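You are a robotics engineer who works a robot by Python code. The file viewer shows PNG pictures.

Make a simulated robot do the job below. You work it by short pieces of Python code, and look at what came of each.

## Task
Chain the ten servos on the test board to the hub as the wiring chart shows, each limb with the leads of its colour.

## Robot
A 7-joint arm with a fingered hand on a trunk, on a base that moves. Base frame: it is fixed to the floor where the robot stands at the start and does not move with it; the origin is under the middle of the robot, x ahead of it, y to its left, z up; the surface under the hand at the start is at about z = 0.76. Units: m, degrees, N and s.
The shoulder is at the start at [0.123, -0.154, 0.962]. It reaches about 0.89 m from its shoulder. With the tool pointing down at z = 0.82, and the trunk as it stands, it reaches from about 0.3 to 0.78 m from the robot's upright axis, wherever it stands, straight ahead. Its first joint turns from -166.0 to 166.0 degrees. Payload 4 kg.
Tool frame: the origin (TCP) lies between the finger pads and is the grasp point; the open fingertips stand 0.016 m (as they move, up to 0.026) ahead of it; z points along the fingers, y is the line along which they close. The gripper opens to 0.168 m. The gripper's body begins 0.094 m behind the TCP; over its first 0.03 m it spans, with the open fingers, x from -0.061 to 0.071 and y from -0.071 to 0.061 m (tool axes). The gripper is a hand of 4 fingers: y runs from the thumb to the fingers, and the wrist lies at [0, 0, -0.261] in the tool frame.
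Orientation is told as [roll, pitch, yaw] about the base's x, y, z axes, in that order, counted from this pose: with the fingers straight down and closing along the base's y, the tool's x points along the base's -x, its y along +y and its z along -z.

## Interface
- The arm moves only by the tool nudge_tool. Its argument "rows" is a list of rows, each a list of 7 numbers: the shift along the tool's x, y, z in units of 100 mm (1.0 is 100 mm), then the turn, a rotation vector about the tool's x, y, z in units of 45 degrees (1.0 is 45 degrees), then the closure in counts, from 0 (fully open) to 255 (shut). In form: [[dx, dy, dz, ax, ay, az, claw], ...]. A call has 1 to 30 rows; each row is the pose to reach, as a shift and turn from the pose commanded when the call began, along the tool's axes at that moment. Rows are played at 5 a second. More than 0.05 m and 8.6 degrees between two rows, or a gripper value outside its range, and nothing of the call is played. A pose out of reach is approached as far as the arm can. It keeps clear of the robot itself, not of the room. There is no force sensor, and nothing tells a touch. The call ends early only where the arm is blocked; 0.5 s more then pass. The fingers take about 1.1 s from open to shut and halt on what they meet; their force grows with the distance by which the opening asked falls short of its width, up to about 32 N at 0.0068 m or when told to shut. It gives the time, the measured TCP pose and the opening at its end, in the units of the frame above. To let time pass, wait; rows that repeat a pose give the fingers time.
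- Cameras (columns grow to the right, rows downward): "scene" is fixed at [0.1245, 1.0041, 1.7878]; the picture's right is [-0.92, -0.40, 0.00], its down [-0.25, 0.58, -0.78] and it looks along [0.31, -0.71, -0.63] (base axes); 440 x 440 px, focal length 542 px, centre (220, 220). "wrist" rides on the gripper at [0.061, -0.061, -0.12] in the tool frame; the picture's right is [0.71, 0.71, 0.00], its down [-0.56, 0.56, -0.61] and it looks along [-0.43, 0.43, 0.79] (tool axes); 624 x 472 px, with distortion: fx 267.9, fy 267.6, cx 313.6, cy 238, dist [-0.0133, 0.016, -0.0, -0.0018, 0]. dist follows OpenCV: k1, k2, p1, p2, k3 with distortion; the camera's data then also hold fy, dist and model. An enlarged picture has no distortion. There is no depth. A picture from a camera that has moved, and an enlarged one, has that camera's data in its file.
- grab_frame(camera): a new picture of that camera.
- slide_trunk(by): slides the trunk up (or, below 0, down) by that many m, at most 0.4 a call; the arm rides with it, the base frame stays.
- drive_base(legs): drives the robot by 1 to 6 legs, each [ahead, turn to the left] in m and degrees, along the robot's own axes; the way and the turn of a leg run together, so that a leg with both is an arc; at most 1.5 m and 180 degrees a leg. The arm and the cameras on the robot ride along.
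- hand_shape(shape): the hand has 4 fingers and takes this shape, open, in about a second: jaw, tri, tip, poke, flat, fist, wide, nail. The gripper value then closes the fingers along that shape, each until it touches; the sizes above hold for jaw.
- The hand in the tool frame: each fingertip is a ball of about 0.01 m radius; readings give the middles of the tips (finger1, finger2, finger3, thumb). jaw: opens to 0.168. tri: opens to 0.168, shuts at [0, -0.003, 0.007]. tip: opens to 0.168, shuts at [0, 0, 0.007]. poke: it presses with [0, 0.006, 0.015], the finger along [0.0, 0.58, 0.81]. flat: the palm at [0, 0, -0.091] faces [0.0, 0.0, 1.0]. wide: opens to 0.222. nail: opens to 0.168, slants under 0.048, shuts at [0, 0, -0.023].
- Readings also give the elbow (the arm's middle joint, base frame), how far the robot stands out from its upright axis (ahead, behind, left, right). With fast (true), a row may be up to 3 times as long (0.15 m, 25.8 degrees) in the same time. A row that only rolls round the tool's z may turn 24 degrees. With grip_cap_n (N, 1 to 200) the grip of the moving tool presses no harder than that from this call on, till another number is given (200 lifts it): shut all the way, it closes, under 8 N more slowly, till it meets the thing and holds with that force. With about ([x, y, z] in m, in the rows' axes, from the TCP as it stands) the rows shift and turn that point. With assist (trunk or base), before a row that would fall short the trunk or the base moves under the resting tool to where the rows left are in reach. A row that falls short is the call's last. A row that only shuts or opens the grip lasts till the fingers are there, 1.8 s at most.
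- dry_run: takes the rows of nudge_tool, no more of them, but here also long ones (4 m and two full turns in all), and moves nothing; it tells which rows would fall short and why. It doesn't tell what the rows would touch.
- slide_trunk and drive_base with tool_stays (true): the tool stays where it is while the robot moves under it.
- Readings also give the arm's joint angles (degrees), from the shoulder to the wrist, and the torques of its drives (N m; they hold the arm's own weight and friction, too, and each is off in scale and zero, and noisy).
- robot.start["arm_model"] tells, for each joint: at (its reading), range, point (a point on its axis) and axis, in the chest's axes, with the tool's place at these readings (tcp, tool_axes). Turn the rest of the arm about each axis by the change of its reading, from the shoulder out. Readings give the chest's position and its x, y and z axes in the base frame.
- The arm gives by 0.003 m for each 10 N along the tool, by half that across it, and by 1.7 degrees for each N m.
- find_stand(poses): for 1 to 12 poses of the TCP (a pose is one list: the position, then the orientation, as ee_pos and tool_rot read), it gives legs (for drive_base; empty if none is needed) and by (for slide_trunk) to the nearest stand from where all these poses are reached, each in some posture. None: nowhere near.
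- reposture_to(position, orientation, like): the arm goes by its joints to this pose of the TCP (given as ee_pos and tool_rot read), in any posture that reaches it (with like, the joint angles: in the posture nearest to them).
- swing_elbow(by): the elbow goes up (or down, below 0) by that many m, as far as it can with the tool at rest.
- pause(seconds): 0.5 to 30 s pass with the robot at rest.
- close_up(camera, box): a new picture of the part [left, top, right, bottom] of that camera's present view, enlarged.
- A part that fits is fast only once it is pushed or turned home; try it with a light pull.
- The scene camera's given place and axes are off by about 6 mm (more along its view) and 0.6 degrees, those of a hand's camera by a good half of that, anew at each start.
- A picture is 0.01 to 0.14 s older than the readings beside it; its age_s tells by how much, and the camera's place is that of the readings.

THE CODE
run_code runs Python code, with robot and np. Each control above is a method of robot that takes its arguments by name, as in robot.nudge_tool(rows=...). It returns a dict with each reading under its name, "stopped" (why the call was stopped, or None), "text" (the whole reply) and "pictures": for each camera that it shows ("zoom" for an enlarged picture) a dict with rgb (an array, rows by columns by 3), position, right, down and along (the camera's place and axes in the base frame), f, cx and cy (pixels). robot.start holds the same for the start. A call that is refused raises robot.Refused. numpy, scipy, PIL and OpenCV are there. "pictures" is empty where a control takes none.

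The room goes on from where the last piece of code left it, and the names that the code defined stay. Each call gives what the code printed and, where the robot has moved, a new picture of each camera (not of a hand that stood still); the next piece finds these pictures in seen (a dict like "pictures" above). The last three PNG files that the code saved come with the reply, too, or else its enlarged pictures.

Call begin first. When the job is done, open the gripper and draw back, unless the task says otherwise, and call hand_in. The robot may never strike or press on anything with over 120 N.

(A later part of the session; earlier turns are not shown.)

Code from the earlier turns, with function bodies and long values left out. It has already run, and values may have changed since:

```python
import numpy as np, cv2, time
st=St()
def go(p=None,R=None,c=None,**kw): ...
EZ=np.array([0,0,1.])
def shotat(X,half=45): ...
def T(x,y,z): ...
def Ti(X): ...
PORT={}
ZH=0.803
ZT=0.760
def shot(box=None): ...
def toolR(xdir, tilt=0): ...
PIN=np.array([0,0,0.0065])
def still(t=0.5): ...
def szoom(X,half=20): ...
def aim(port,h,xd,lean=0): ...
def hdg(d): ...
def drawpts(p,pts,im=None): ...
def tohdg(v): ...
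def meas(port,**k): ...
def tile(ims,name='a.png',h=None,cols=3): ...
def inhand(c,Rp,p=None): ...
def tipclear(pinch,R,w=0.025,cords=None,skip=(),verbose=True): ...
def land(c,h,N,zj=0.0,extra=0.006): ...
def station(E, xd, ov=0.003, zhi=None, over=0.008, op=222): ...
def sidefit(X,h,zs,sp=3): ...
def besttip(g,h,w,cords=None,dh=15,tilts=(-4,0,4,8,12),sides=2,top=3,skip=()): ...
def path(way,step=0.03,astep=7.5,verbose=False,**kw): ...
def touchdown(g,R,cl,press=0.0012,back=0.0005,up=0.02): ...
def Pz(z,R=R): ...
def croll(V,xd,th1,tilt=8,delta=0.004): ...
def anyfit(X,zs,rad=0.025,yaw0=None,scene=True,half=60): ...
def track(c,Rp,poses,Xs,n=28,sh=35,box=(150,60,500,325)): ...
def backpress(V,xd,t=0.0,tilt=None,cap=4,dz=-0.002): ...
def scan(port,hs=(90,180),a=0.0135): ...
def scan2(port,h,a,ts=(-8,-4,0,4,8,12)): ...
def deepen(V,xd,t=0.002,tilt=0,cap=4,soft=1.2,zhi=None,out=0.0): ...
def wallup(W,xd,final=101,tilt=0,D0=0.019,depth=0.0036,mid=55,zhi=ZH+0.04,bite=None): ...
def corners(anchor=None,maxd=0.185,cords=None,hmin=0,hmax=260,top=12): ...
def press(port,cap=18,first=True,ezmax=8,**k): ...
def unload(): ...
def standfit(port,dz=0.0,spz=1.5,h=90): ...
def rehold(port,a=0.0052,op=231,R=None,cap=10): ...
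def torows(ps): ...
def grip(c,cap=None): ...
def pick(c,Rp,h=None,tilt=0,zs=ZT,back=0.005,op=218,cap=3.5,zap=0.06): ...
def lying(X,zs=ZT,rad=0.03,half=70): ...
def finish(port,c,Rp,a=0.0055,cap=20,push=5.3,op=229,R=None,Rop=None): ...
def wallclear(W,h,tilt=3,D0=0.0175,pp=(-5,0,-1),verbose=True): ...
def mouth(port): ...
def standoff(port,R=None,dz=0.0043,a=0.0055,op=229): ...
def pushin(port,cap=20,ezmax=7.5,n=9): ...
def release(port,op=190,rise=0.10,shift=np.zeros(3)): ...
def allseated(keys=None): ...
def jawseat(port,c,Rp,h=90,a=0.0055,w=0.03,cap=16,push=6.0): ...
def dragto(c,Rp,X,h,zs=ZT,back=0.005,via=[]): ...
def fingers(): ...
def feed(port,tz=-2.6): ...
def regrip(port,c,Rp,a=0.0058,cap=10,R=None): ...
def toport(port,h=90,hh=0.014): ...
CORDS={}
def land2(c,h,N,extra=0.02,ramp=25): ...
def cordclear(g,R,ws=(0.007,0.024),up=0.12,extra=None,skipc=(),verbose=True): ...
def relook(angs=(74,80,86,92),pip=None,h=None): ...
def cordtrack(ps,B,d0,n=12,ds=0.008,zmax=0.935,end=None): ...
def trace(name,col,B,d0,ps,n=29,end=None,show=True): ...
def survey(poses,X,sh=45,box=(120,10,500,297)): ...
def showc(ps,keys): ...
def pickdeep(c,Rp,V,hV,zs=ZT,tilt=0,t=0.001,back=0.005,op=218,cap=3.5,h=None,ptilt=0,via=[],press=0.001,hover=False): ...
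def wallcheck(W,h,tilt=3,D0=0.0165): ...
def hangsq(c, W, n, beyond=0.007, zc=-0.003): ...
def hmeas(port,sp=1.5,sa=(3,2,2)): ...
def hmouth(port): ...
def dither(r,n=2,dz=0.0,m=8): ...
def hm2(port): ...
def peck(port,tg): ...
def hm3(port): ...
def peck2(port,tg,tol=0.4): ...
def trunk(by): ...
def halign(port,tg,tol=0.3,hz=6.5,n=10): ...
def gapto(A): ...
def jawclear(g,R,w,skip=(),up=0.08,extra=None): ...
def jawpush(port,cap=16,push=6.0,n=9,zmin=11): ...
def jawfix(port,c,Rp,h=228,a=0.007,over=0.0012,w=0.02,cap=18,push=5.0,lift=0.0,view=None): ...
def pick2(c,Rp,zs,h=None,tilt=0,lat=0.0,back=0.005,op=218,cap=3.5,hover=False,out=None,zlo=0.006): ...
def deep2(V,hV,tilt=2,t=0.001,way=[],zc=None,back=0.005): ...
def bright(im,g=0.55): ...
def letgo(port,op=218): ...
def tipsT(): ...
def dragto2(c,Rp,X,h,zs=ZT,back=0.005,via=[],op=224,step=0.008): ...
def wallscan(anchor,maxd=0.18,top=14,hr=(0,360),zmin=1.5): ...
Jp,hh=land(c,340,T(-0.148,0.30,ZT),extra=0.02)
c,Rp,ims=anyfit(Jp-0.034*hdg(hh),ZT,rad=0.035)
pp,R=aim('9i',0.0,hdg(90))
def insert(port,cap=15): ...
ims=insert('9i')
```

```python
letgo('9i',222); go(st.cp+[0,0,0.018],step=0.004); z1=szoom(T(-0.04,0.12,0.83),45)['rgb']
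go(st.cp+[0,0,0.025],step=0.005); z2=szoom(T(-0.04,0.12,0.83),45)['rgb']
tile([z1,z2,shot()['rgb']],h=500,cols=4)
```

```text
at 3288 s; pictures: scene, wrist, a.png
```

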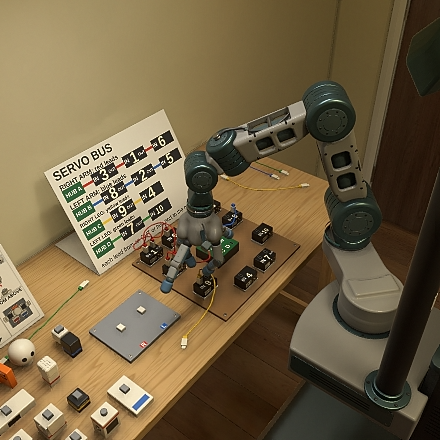

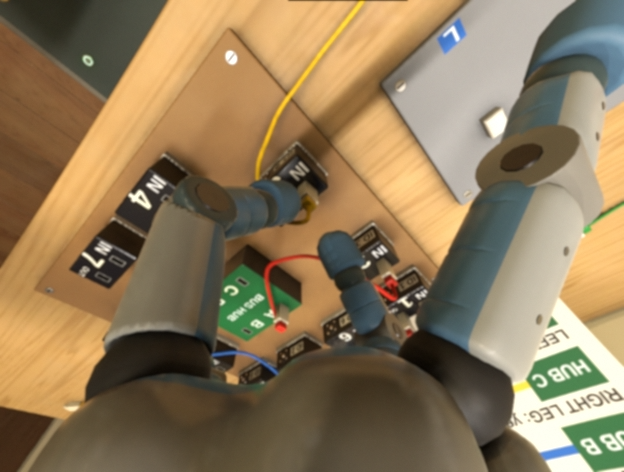

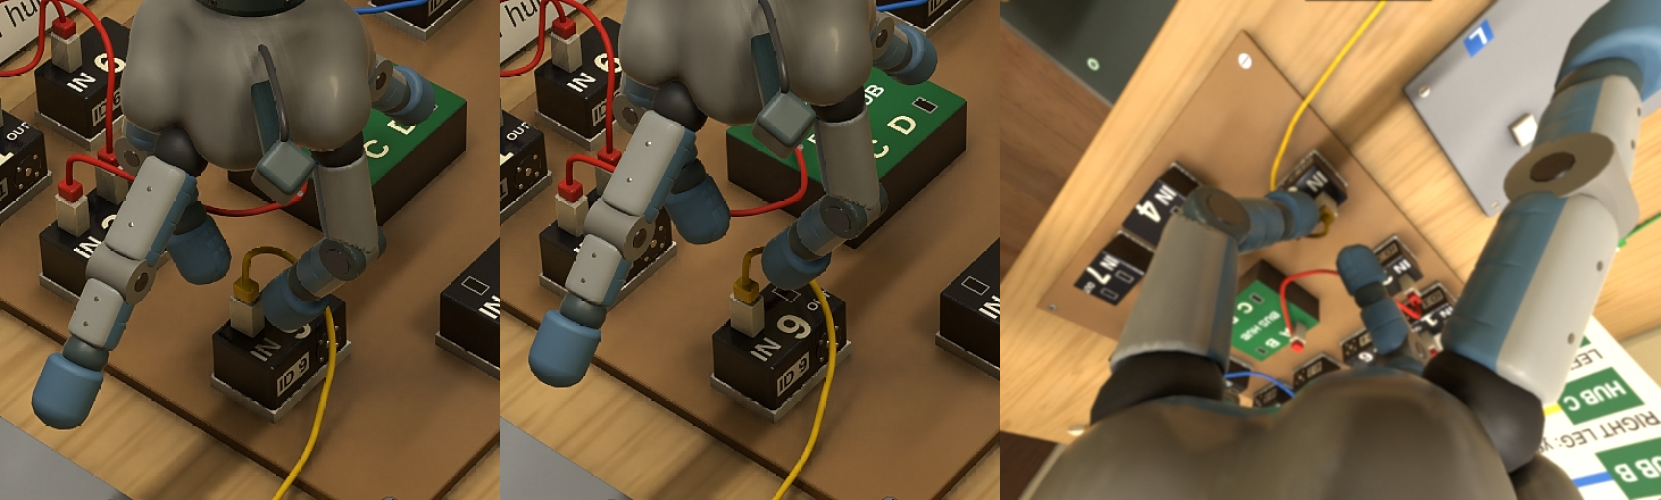

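```python
go(st.cp+[0,0,0.04],step=0.012)
ps=survey([(T(-0.06,0.17,0.92),180),(T(-0.10,0.24,0.90),130)],T(-0.08,0.19,0.80),55,box=(100,0,520,318))
c,Rp,ims=anyfit(T(-0.112,0.28,ZT),ZT,rad=0.03); cL,RL=c,Rp
trace('Y1','yellow',PORT['9i']+[0,0,0.027],EZ,ps,n=29,end=c-0.014*Rp[:,0]); Y1=CORDS.pop('Y1')
g=c-0.005*Rp[:,0]; g[2]=ZT+0.0103; R=toolR(Rp[:,0]); tipclear(g,R,0.024); cordclear(g,R,extra=Y1)
V4=T(-0.1437,0.0688,ZH); R=toolR(hdg(135),2); tipclear(V4+[0,0,0.002],R,0.008); cordclear(V4+[0,0,0.002],R,ws=(0.007,0.007))
im2=allseated(['9i'])
tile(ims+im2+[drawpts(p,Y1) for p in ps],h=420,cols=3)
```

```text
plug [-0.1223  0.2787  0.7628] hdg 125.2 slope -1.1 width elev -2.5 normal elev 87.3
  fit 1.72 2.64 side False
Y1 -1.77 [[-54, 139, 830], [-58, 134, 850], [-74, 120, 862], [-92, 117, 856], [-103, 131, 839], [-109, 150, 828], [-108, 155, 805], [-108, 166, 783], [-108, 186, 770], [-110, 209, 764]]
 clear f1,f2,f3,th [[18.6, 0.1, 9.0, 0.1], [9.6, 0.1, 7.5, 0.1], [1.6, 0.1, 1.6, 0.1]]
  cords f1,f2,f3,th,palm {'own': [130, 48, 24, 36, 97]}
 clear f1,f2,f3,th [[60.2, -0.1, 20.3, -0.1], [48.0, -0.1, 20.6, -0.1], [37.0, -0.1, 26.1, -0.1]]
  cords f1,f2,f3,th,palm {}
9i seat dz 0.2 tilt [-1.4 -0.6  1.7] fit 1.04 0.51
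at 3295 s; pictures: scene, wrist, a.png
```

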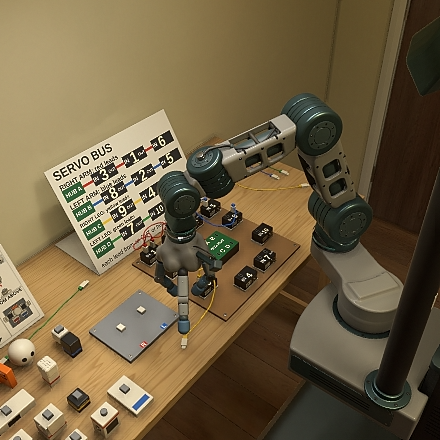

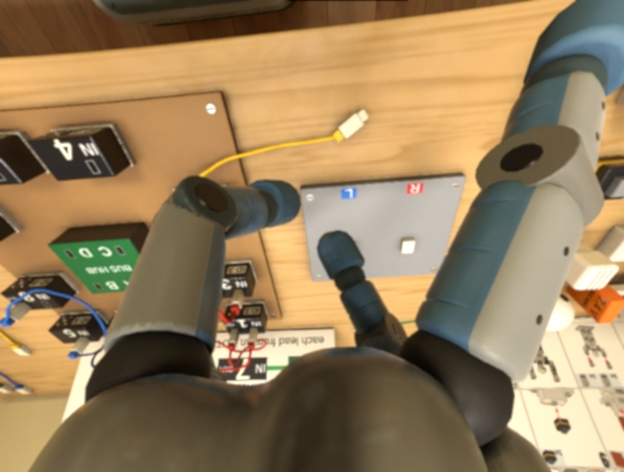

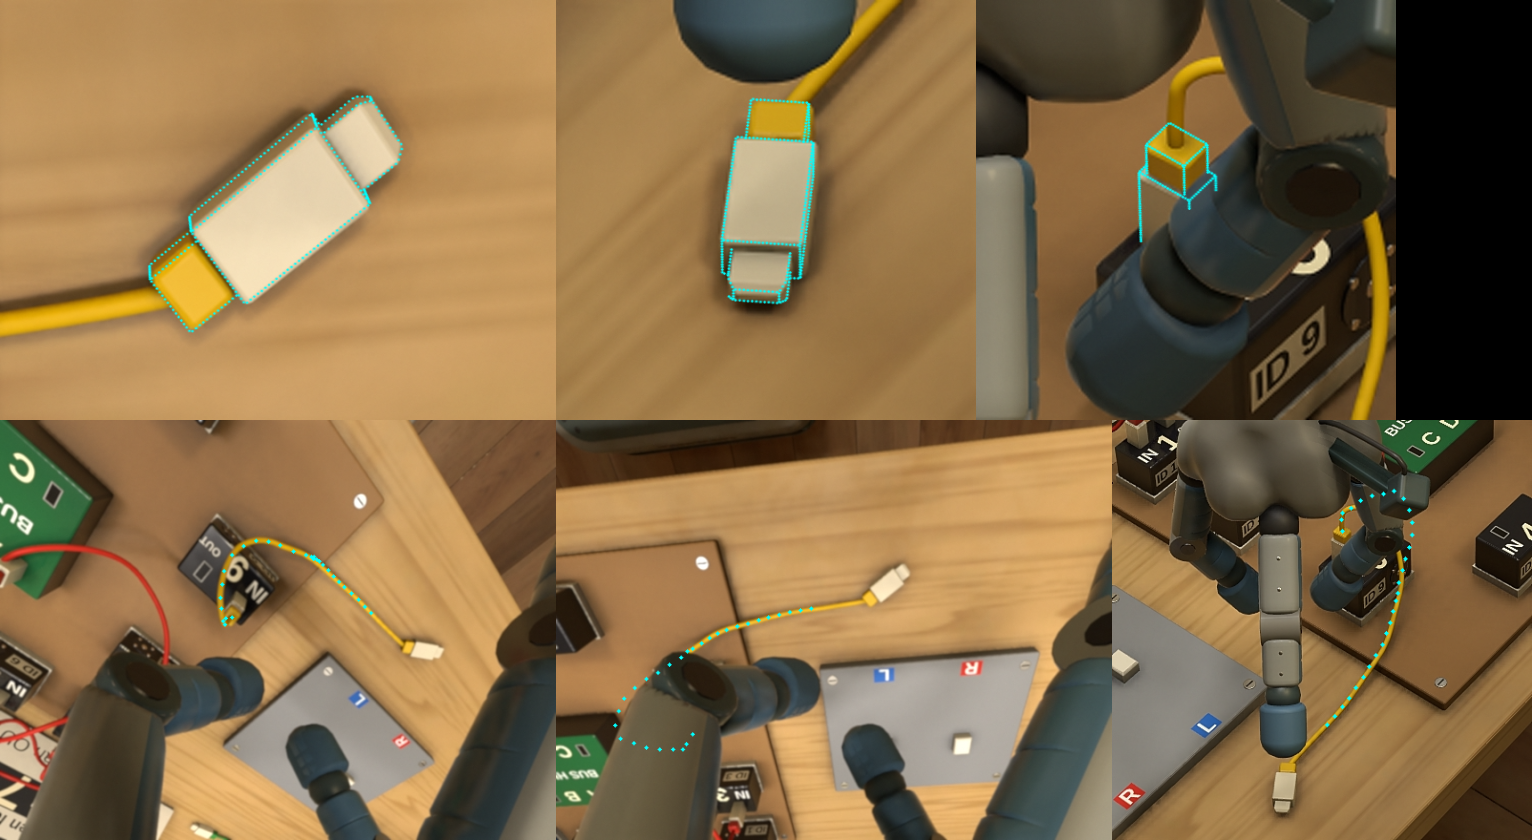

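```python
c,Rp,ims=lying(cL,ZT,0.01)
g,R=pick2(c,Rp,ZT)
path([(st.cp+[0,0,0.004],None,255,0.003),(T(-0.125,0.255,0.83),None,255,0.007),(T(-0.145,0.20,0.89),toolR(hdg(130)),255,0.009)]); z1=szoom(T(-0.10,0.14,0.84),55)['rgb']; print(st.w)
go(T(-0.1437,0.0688,0.885),toolR(hdg(135),2),step=0.009); go(T(-0.1437,0.0688,0.845),step=0.007); still(); z2=szoom(T(-0.10,0.10,0.84),55)['rgb']; print(st.w)
tile([z1,z2,shot()['rgb']],h=500,cols=4)
```

```text
plug at [-0.1224  0.2786  0.7639] heading in table frame 124.9 fit 0.74 1.83 0.86
pick err [-0.8  1.5  0.7] w 0.0084 [[16.0, 6.9], [-12.1, 6.2]]
0.0084
0.0084
at 3313 s; pictures: scene, wrist, a.png
```

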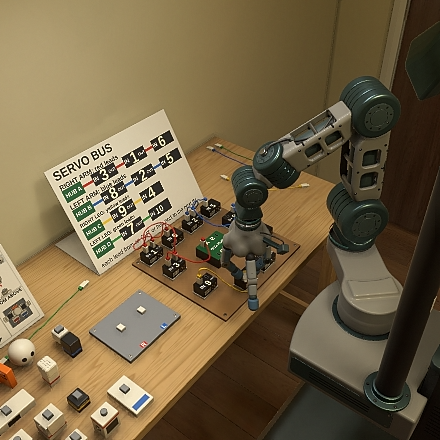

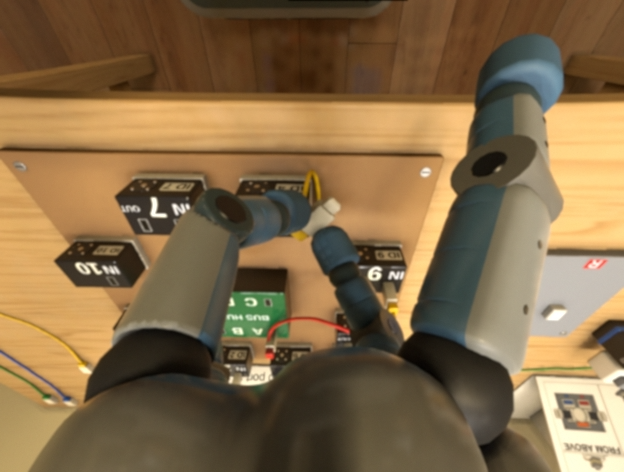

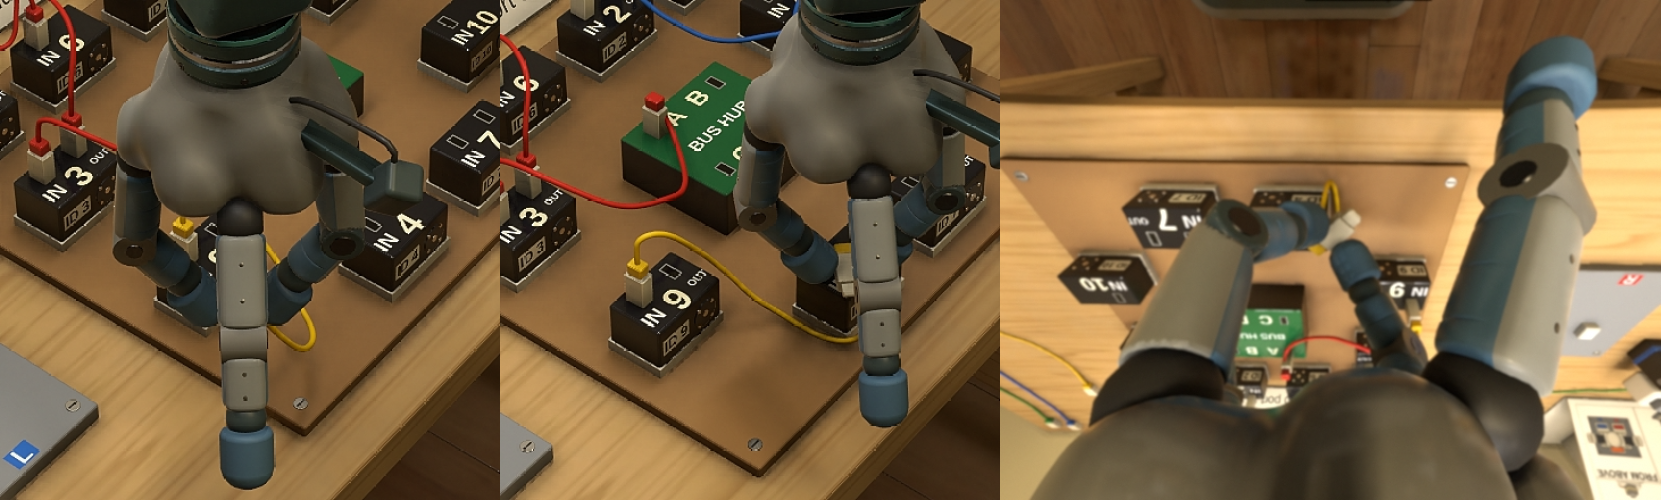

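```python
g=st.p+st.R@PIN
a=shotat(g-[0,0,0.01],55); b=szoom(g-[0,0,0.02],22)
go(None,toolR(hdg(165),2),astep=4); still(); a2=shotat(g-[0,0,0.01],55); b2=szoom(g-[0,0,0.02],22)
tile([a['rgb'],bright(b['rgb'],0.7),a2['rgb'],bright(b2['rgb'],0.7)],h=520,cols=2)
```

```text
at 3316 s; pictures: scene, wrist, a.png
```

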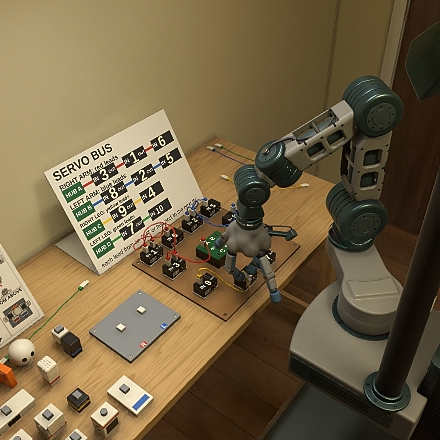

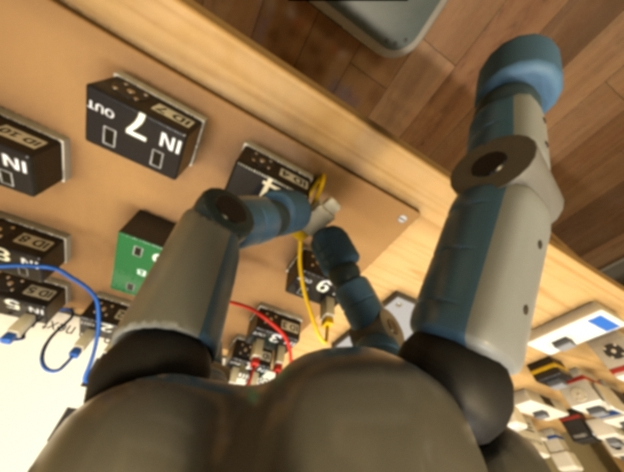

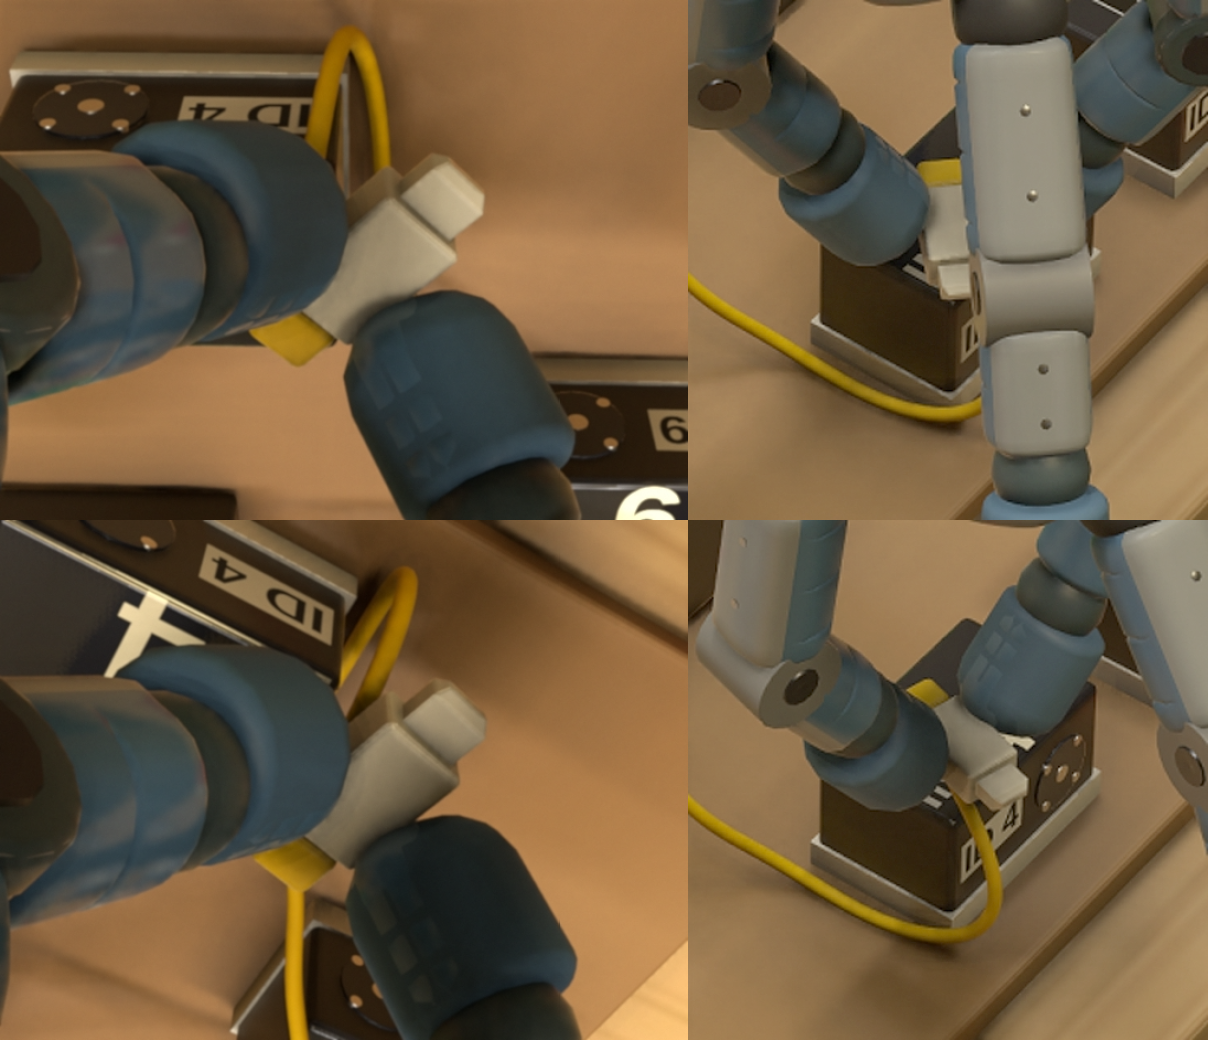

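```python
V4b=T(-0.1437,0.0155,ZH)
for t in (2,5,8):
    R=toolR(hdg(225),t); tipclear(V4b+[0,0,0.002],R,0.008); cordclear(V4b+[0,0,0.002],R,ws=(0.007,0.007))
for y in (-0.0225,-0.035):
  for h in (180,190):
    for t in (10,13): wallcheck(T(-0.1093,y,ZH),h,t)
path([(T(-0.15,0.03,0.875),toolR(hdg(195),3),255,0.007),(T(-0.16,-0.01,0.875),toolR(hdg(225),5),255,0.007),(T(-0.1437,0.0155,0.85),None,255,0.005)],astep=4); still()
g=st.p+st.R@PIN; print(st.w)
tile([shotat(g-[0,0,0.01],70)['rgb'],szoom(T(-0.10,0.07,0.83),45)['rgb']],h=520,cols=2)
```

```text
clear f1,f2,f3,th [[60.2, -0.1, 14.6, -0.4], [48.0, -0.1, 6.0, -0.4], [37.0, -0.1, 5.7, -0.4]]
  cords f1,f2,f3,th,palm {'R1': [174, 118, 12, 106, 123]}
 clear f1,f2,f3,th [[55.1, -0.1, 20.9, -0.4], [43.1, -0.1, 11.7, -0.4], [32.4, -0.1, 8.6, -0.4]]
  cords f1,f2,f3,th,palm {'R1': [178, 118, 13, 107, 128]}
 clear f1,f2,f3,th [[50.0, -0.1, 26.1, -0.4], [38.3, -0.1, 17.3, -0.4], [27.8, -0.1, 12.5, -0.4]]
  cords f1,f2,f3,th,palm {'R1': [181, 118, 15, 108, 133]}
 wall [-0.1093 -0.0225] 180 10 [ 4.4  6.6 -1.4  6.3] cords 22
 wall [-0.1093 -0.0225] 180 13 [-0.   6.2  5.1  5.6] cords 25
 wall [-0.1093 -0.0225] 190 10 [ 4.4  0.9 -1.4  6.6] cords 16
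 wall [-0.1093 -0.0225] 190 13 [-0.   0.4  5.1  7.1] cords 17
 wall [-0.1093 -0.035 ] 180 10 [ 4.4  6.6 -1.4  6.3] cords 13
 wall [-0.1093 -0.035 ] 180 13 [-0.   6.8  5.1  5.6] cords 17
 wall [-0.1093 -0.035 ] 190 10 [ 4.4  3.6 -1.4  6.6] cords 25
 wall [-0.1093 -0.035 ] 190 13 [-0.   3.4  5.1  7.1] cords 25
0.0084
at 3322 s; pictures: scene, wrist, a.png
```

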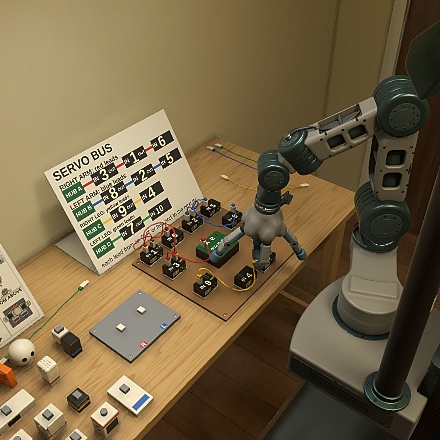

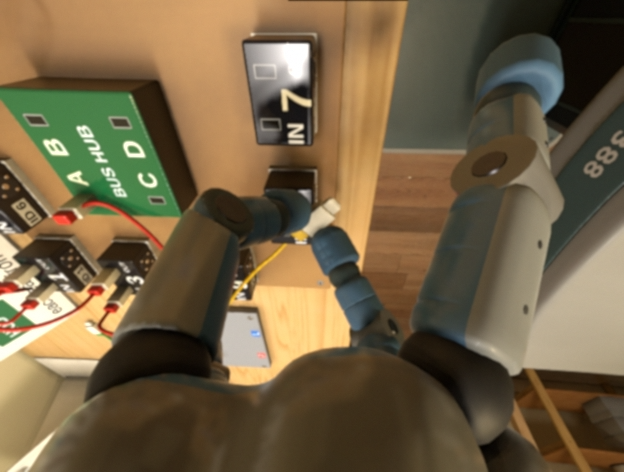

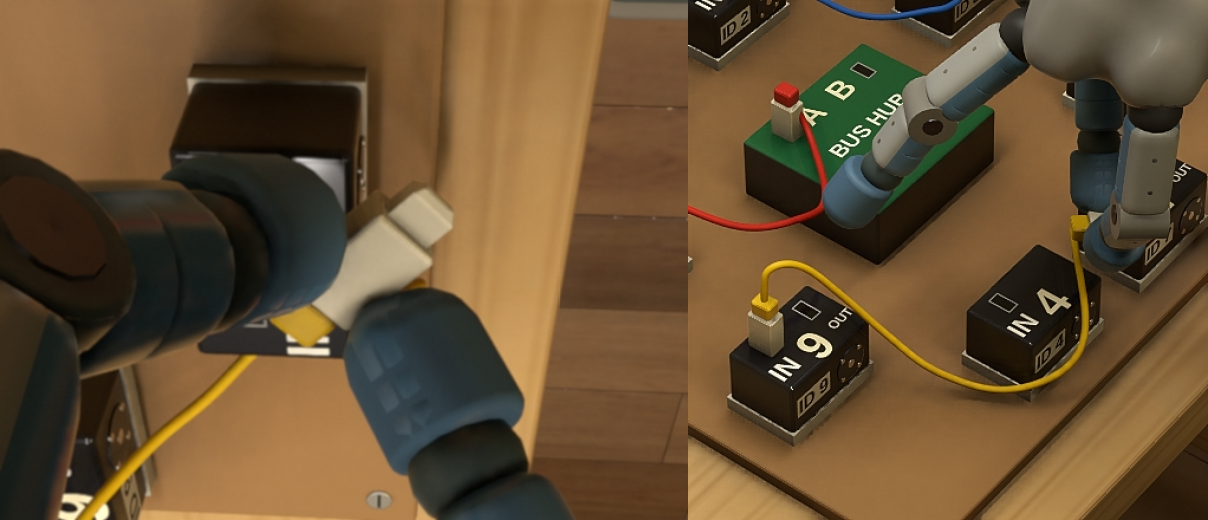

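```python
ims=deep2(V4b,225,tilt=5,zc=0.84)
tile(ims+[szoom(T(-0.10,0.07,0.83),45)['rgb']],h=450,cols=4)
```

```text
deepen err [ 1.3  0.8 -0.5] 0.0085 0.0078
fit 1.68 0.76 {'pip': array([-5.1,  0.3, -1.5]), 'ang': 2.2, 'skew': array([-1.1,  0.5]), 'down': 7.2} w 0.0077
at 3329 s; pictures: scene, wrist, a.png
```

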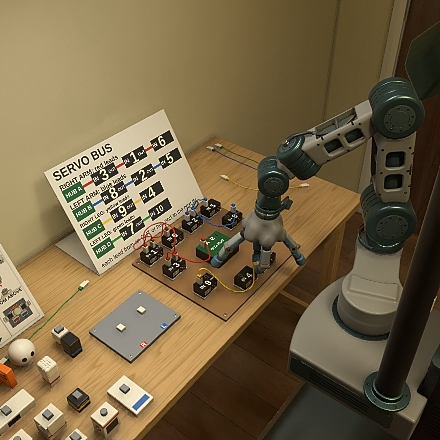

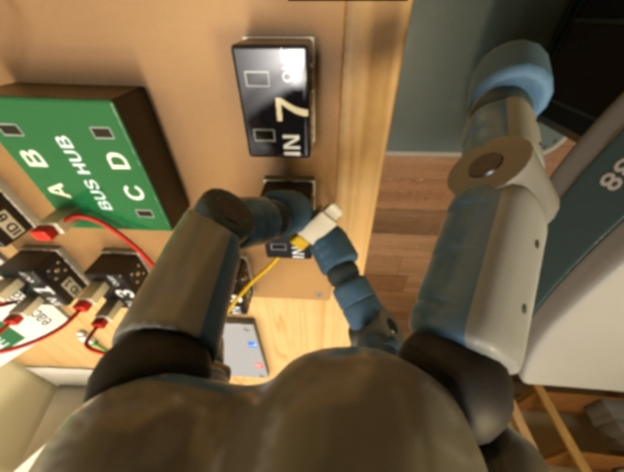

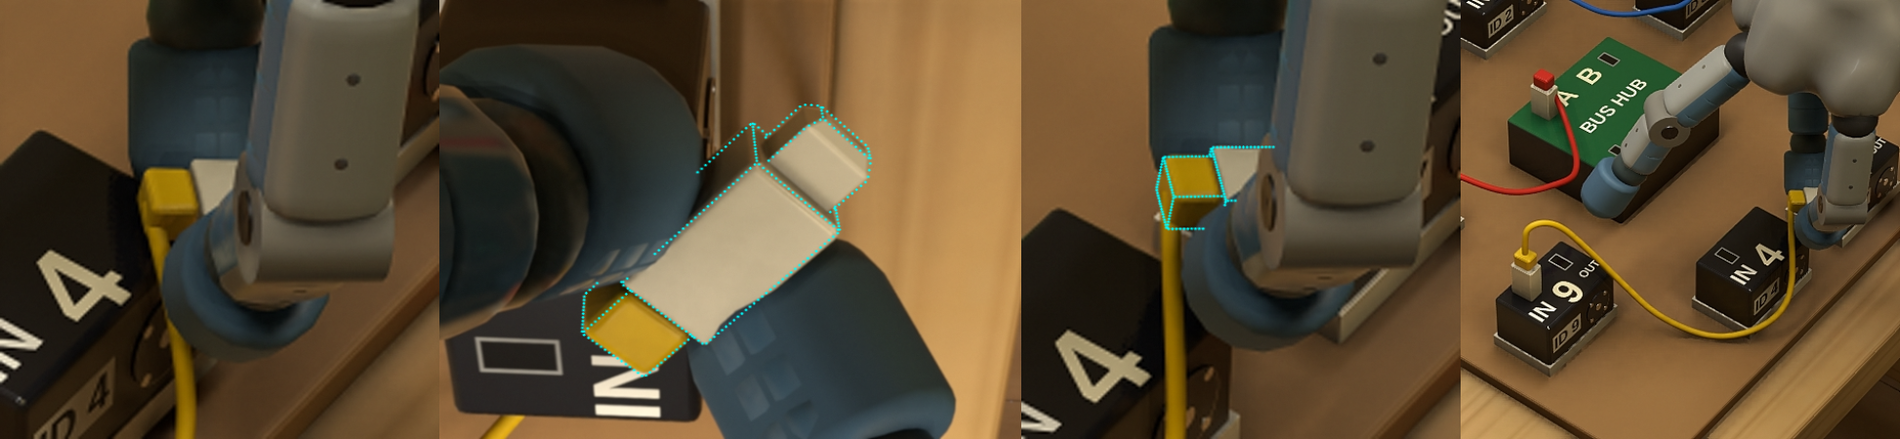

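```python
W7=T(-0.1093,-0.026,ZH)
go(st.cp+[0,0,0.045],step=0.009); go(np.r_[(W7-0.026*hdg(181))[:2],0.875],toolR(hdg(181),12),step=0.007,astep=4); z0=szoom(T(-0.08,0.04,0.83),50)['rgb']
a=wallup(W7,hdg(181),90,12,0.0150,zhi=0.834); z=szoom(T(-0.08,0.04,0.83),50)['rgb']
go(st.cp+[0,0,0.03],step=0.008); go(None,toolR(hdg(250),6),astep=4); still()
ims=relook(angs=(70,76,82,88))
tile([z0,z]+ims+[szoom(T(-0.06,0.05,0.83),50)['rgb']],h=450,cols=3)
```

```text
JOINTS [  70.5 -103.3   -2.2  139.2    7.5   32.5  -62.4]
 wall err [-1.5  1.5 -0.6] 0.0078
fit 1.04 {'pip': array([-4.7,  0.2, -0.7]), 'ang': 83.2, 'skew': array([0.5, 3.9]), 'down': 89.1} w 0.0078
at 3348 s; pictures: scene, wrist, a.png
```

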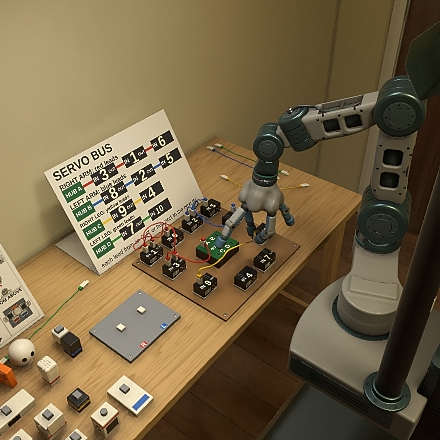

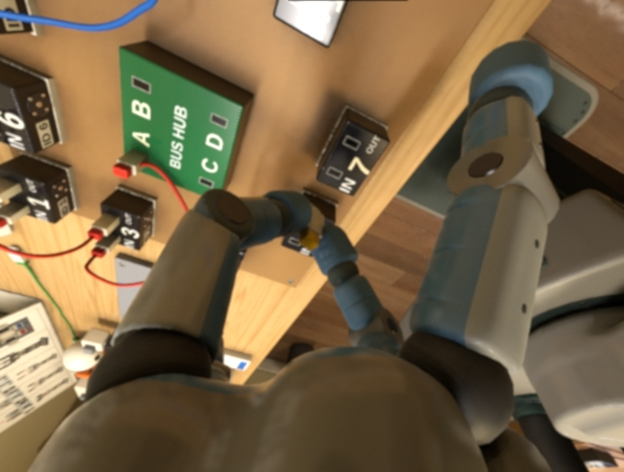

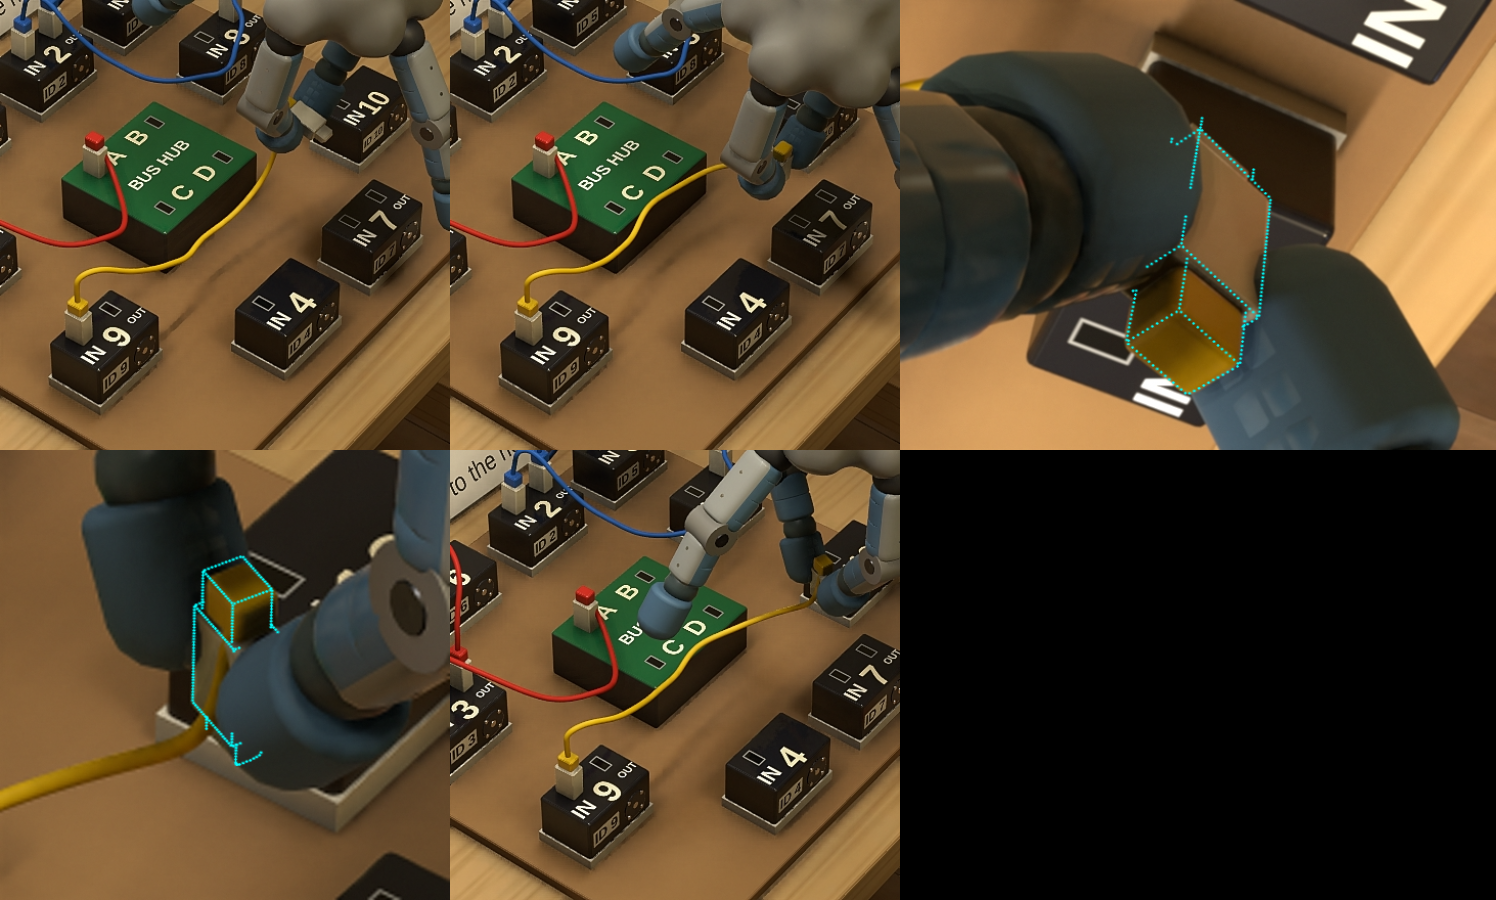

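```python
grip(255,cap=4.5)
path([(T(-0.05,0.0,0.88),toolR(hdg(265),7),255,0.006),(T(-0.026,0.028,0.868),toolR(hdg(271),7),255,0.005)],astep=4); still()
pp,R=aim('C',0.0,hdg(270)); cordclear(pp+R@PIN-[0,0,0.003],R,ws=(0.007,0.022)); print(tipsT())
tile([shot()['rgb'],szoom(T(-0.04,0.07,0.83),45)['rgb']],h=550,cols=3)
```

```text
cords f1,f2,f3,th,palm {'R1': [90, 24, 0, 4, 94], 'B2': [19, 102, 163, 73, 123]}
[[-25, -75, 853], [-40, 29, 860], [-28, 133, 879], [-15, 30, 861]]
at 3354 s; pictures: scene, wrist, a.png
```

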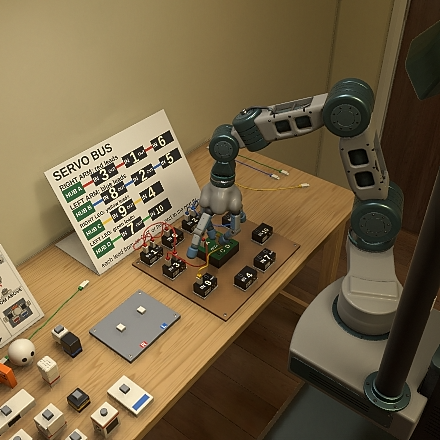

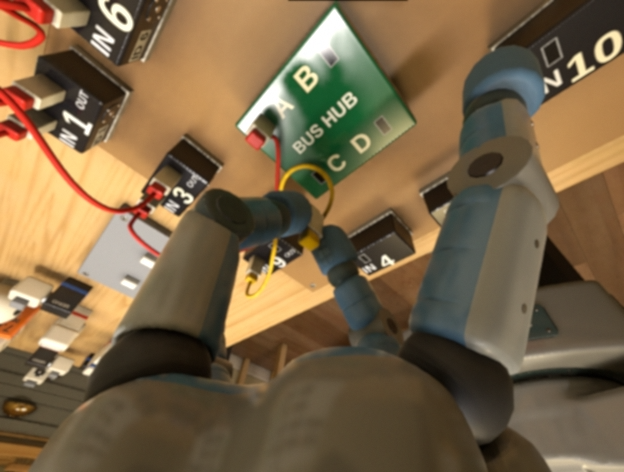

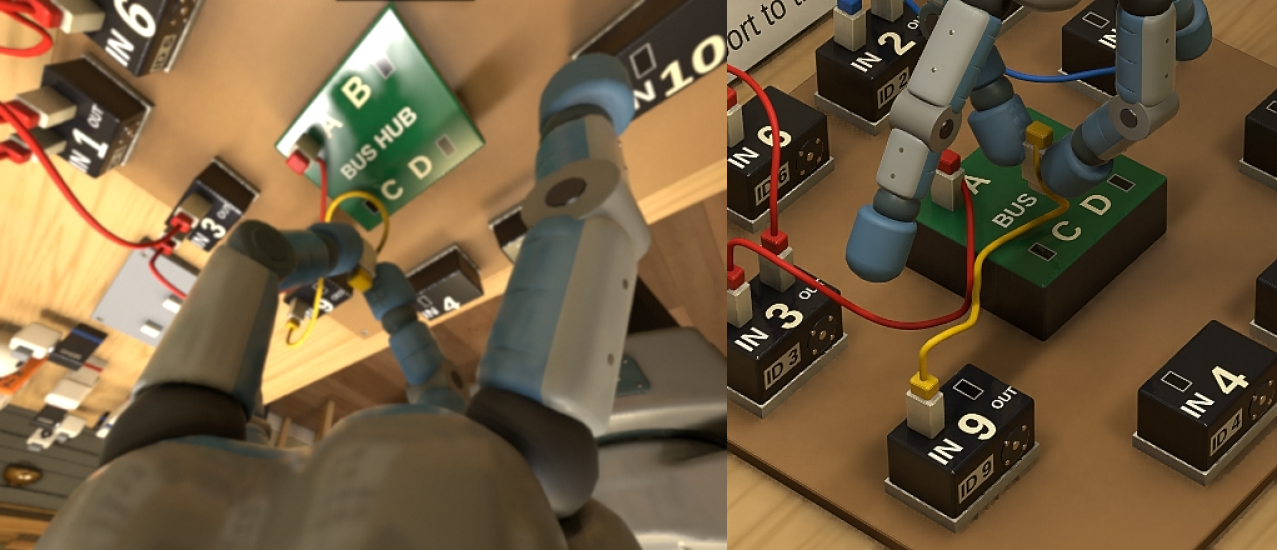

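```python
R14=toolR(hdg(271),13)
path([(T(-0.03,-0.035,0.87),R14,255,0.006),(T(-0.026,-0.03,0.84),R14,255,0.005)],astep=3); still(); z0=szoom(T(-0.04,0.05,0.83),45)['rgb']; print(tipsT())
go(T(-0.024,0.024,0.84),R14,step=0.004); still(); print(tipsT(),st.w)
tile([z0,shotat(PORT['C'],90)['rgb'],szoom(T(-0.04,0.07,0.83),45)['rgb']],h=550,cols=3)
```

```text
[[-23, -129, 816], [-38, -27, 834], [-27, 75, 862], [-13, -26, 834]]
[[-23, -77, 815], [-39, 26, 833], [-28, 128, 861], [-14, 27, 833]] 0.0078
at 3362 s; pictures: scene, wrist, a.png
```

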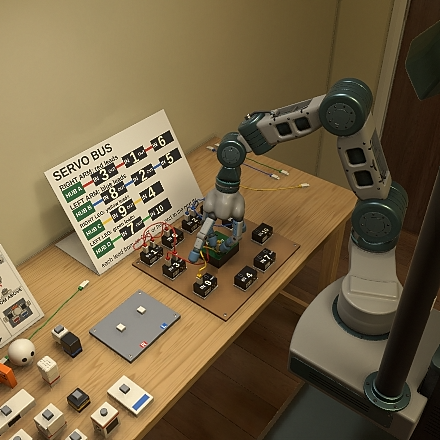

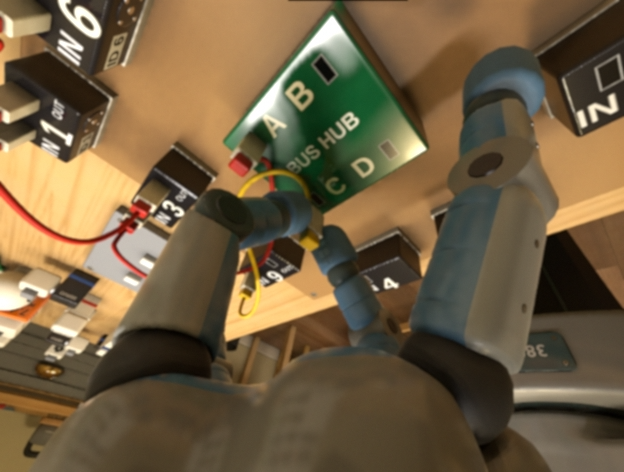

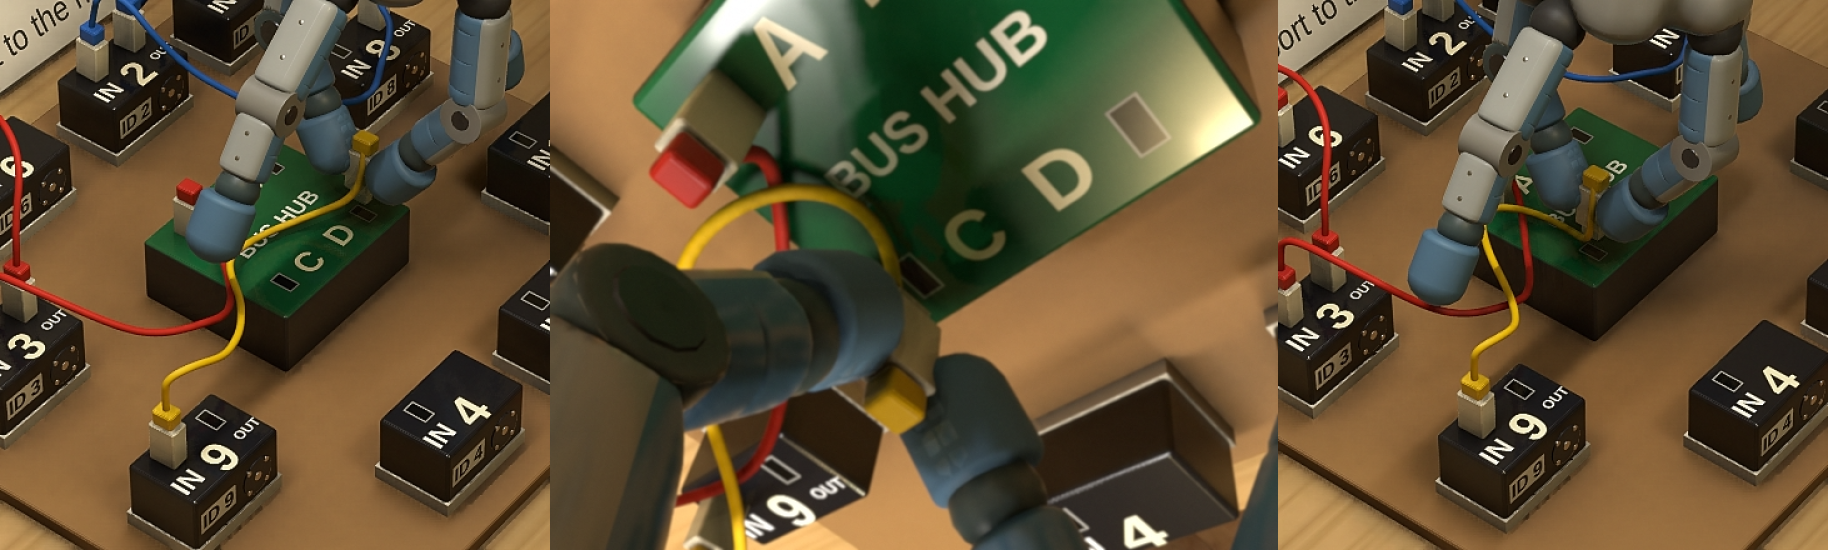

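```python
ims=meas('C',sa=(2,5,2),sp=(1.5,1.5,1.5))
pp,R=aim('C',0.007,hdg(270)); print(tohdg(R[:,0]),np.degrees(np.arcsin(-R[2,0])))
go(pp,R,step=0.003,astep=2); still(); ims=meas('C'); print(tipsT())
tile([bright(i,0.7) for i in ims]+[szoom(T(-0.03,0.07,0.83),40)['rgb']],h=550,cols=3)
```

```text
tip [ 0.6 -0.8  8. ] lean [0.8 4.2] yaw -1.8 pip [-4.6  0.1 -0.8] ang 81.4 cc 0.3 err [-1.4  1.  -0.9]
-87.13344765594994 8.615837705160557
  tip [-1.3  0.6  6.2] lean [ 0.4 -1. ] yaw 0.5 pip [-5.1  0.4 -0.4] ang 80.4 cc 0.31 err [-0.9  0.6  0.4]
[[-21, -75, 822], [-40, 29, 832], [-31, 133, 853], [-15, 30, 832]]
at 3363 s; pictures: scene, wrist, a.png
```

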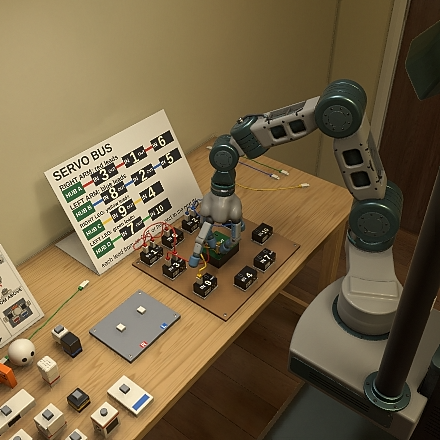

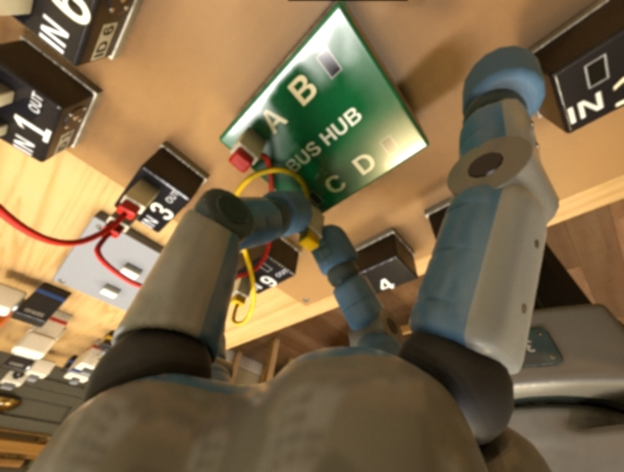

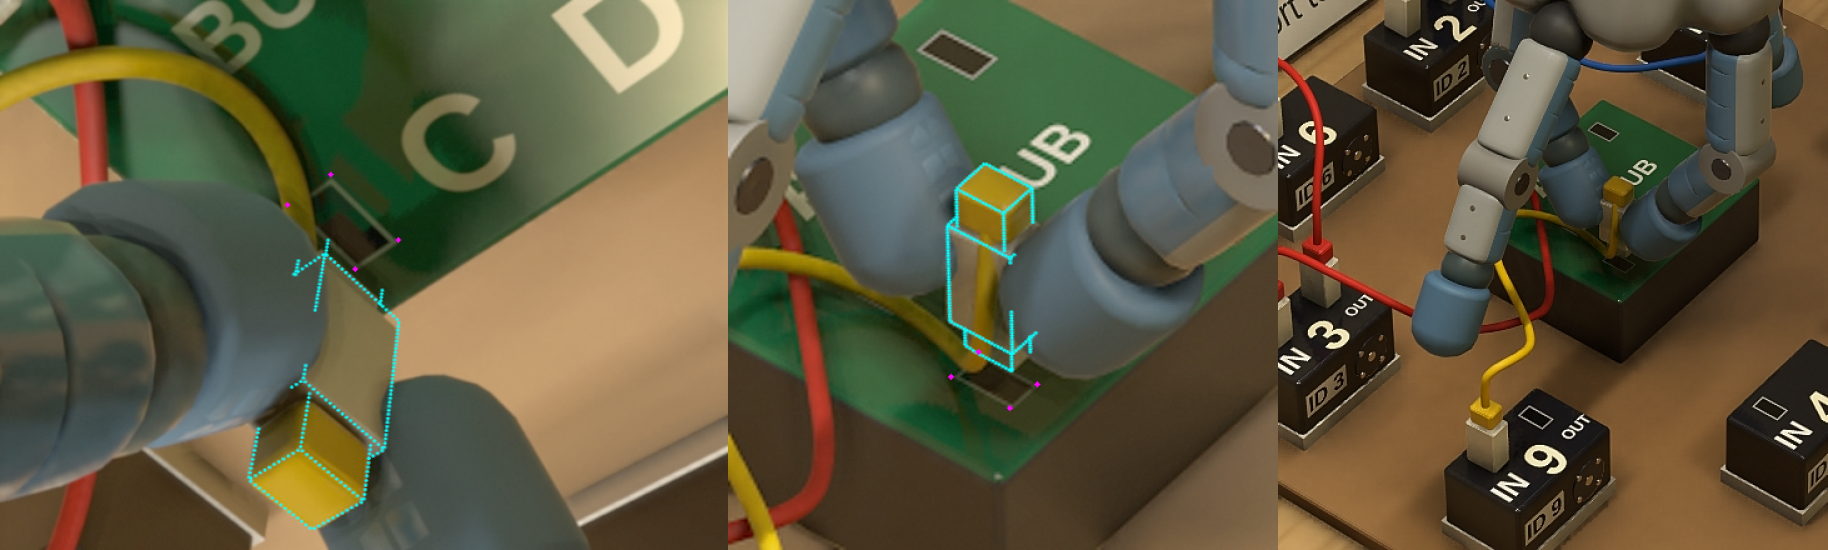

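```python
ims=mouth('C')
assert np.hypot(*st.e[:2])<1.1 and np.abs(st.lean).max()<4
ims2=feed('C'); print(tipsT())
tile([bright(i,0.7) for i in ims+ims2]+[szoom(T(-0.03,0.07,0.83),40)['rgb']],h=500,cols=3)
```

```text
tip [0.6 0.4 4.1] lean [ 0.4 -0.2] yaw 0.9 pip [-4.7  0.1 -0.7] ang 81.3 cc 0.32 err [-0.8  1.4 -0.4]
  tip [ 0.3 -0.   1.6] lean [ 0.1 -1.2] yaw 0.9 pip [-4.8  0.3 -0.5] ang 80.3 cc 0.27 err [-0.4  1.  -0.4]
  feed [(1.5, 0.9), (-0.5, 0.3), (-2.5, -0.3)] w 0.0083
  tip [-0.4  0.1 -1.3] lean [-1.7 -2.3] yaw 1.7 pip [-3.9  0.5 -0.4] ang 79.3 cc 0.27 err [ 0.4  1.4 -0.3]
[[-20, -74, 812], [-38, 29, 822], [-29, 133, 843], [-13, 30, 822]]
at 3369 s; pictures: scene, wrist, a.png
```

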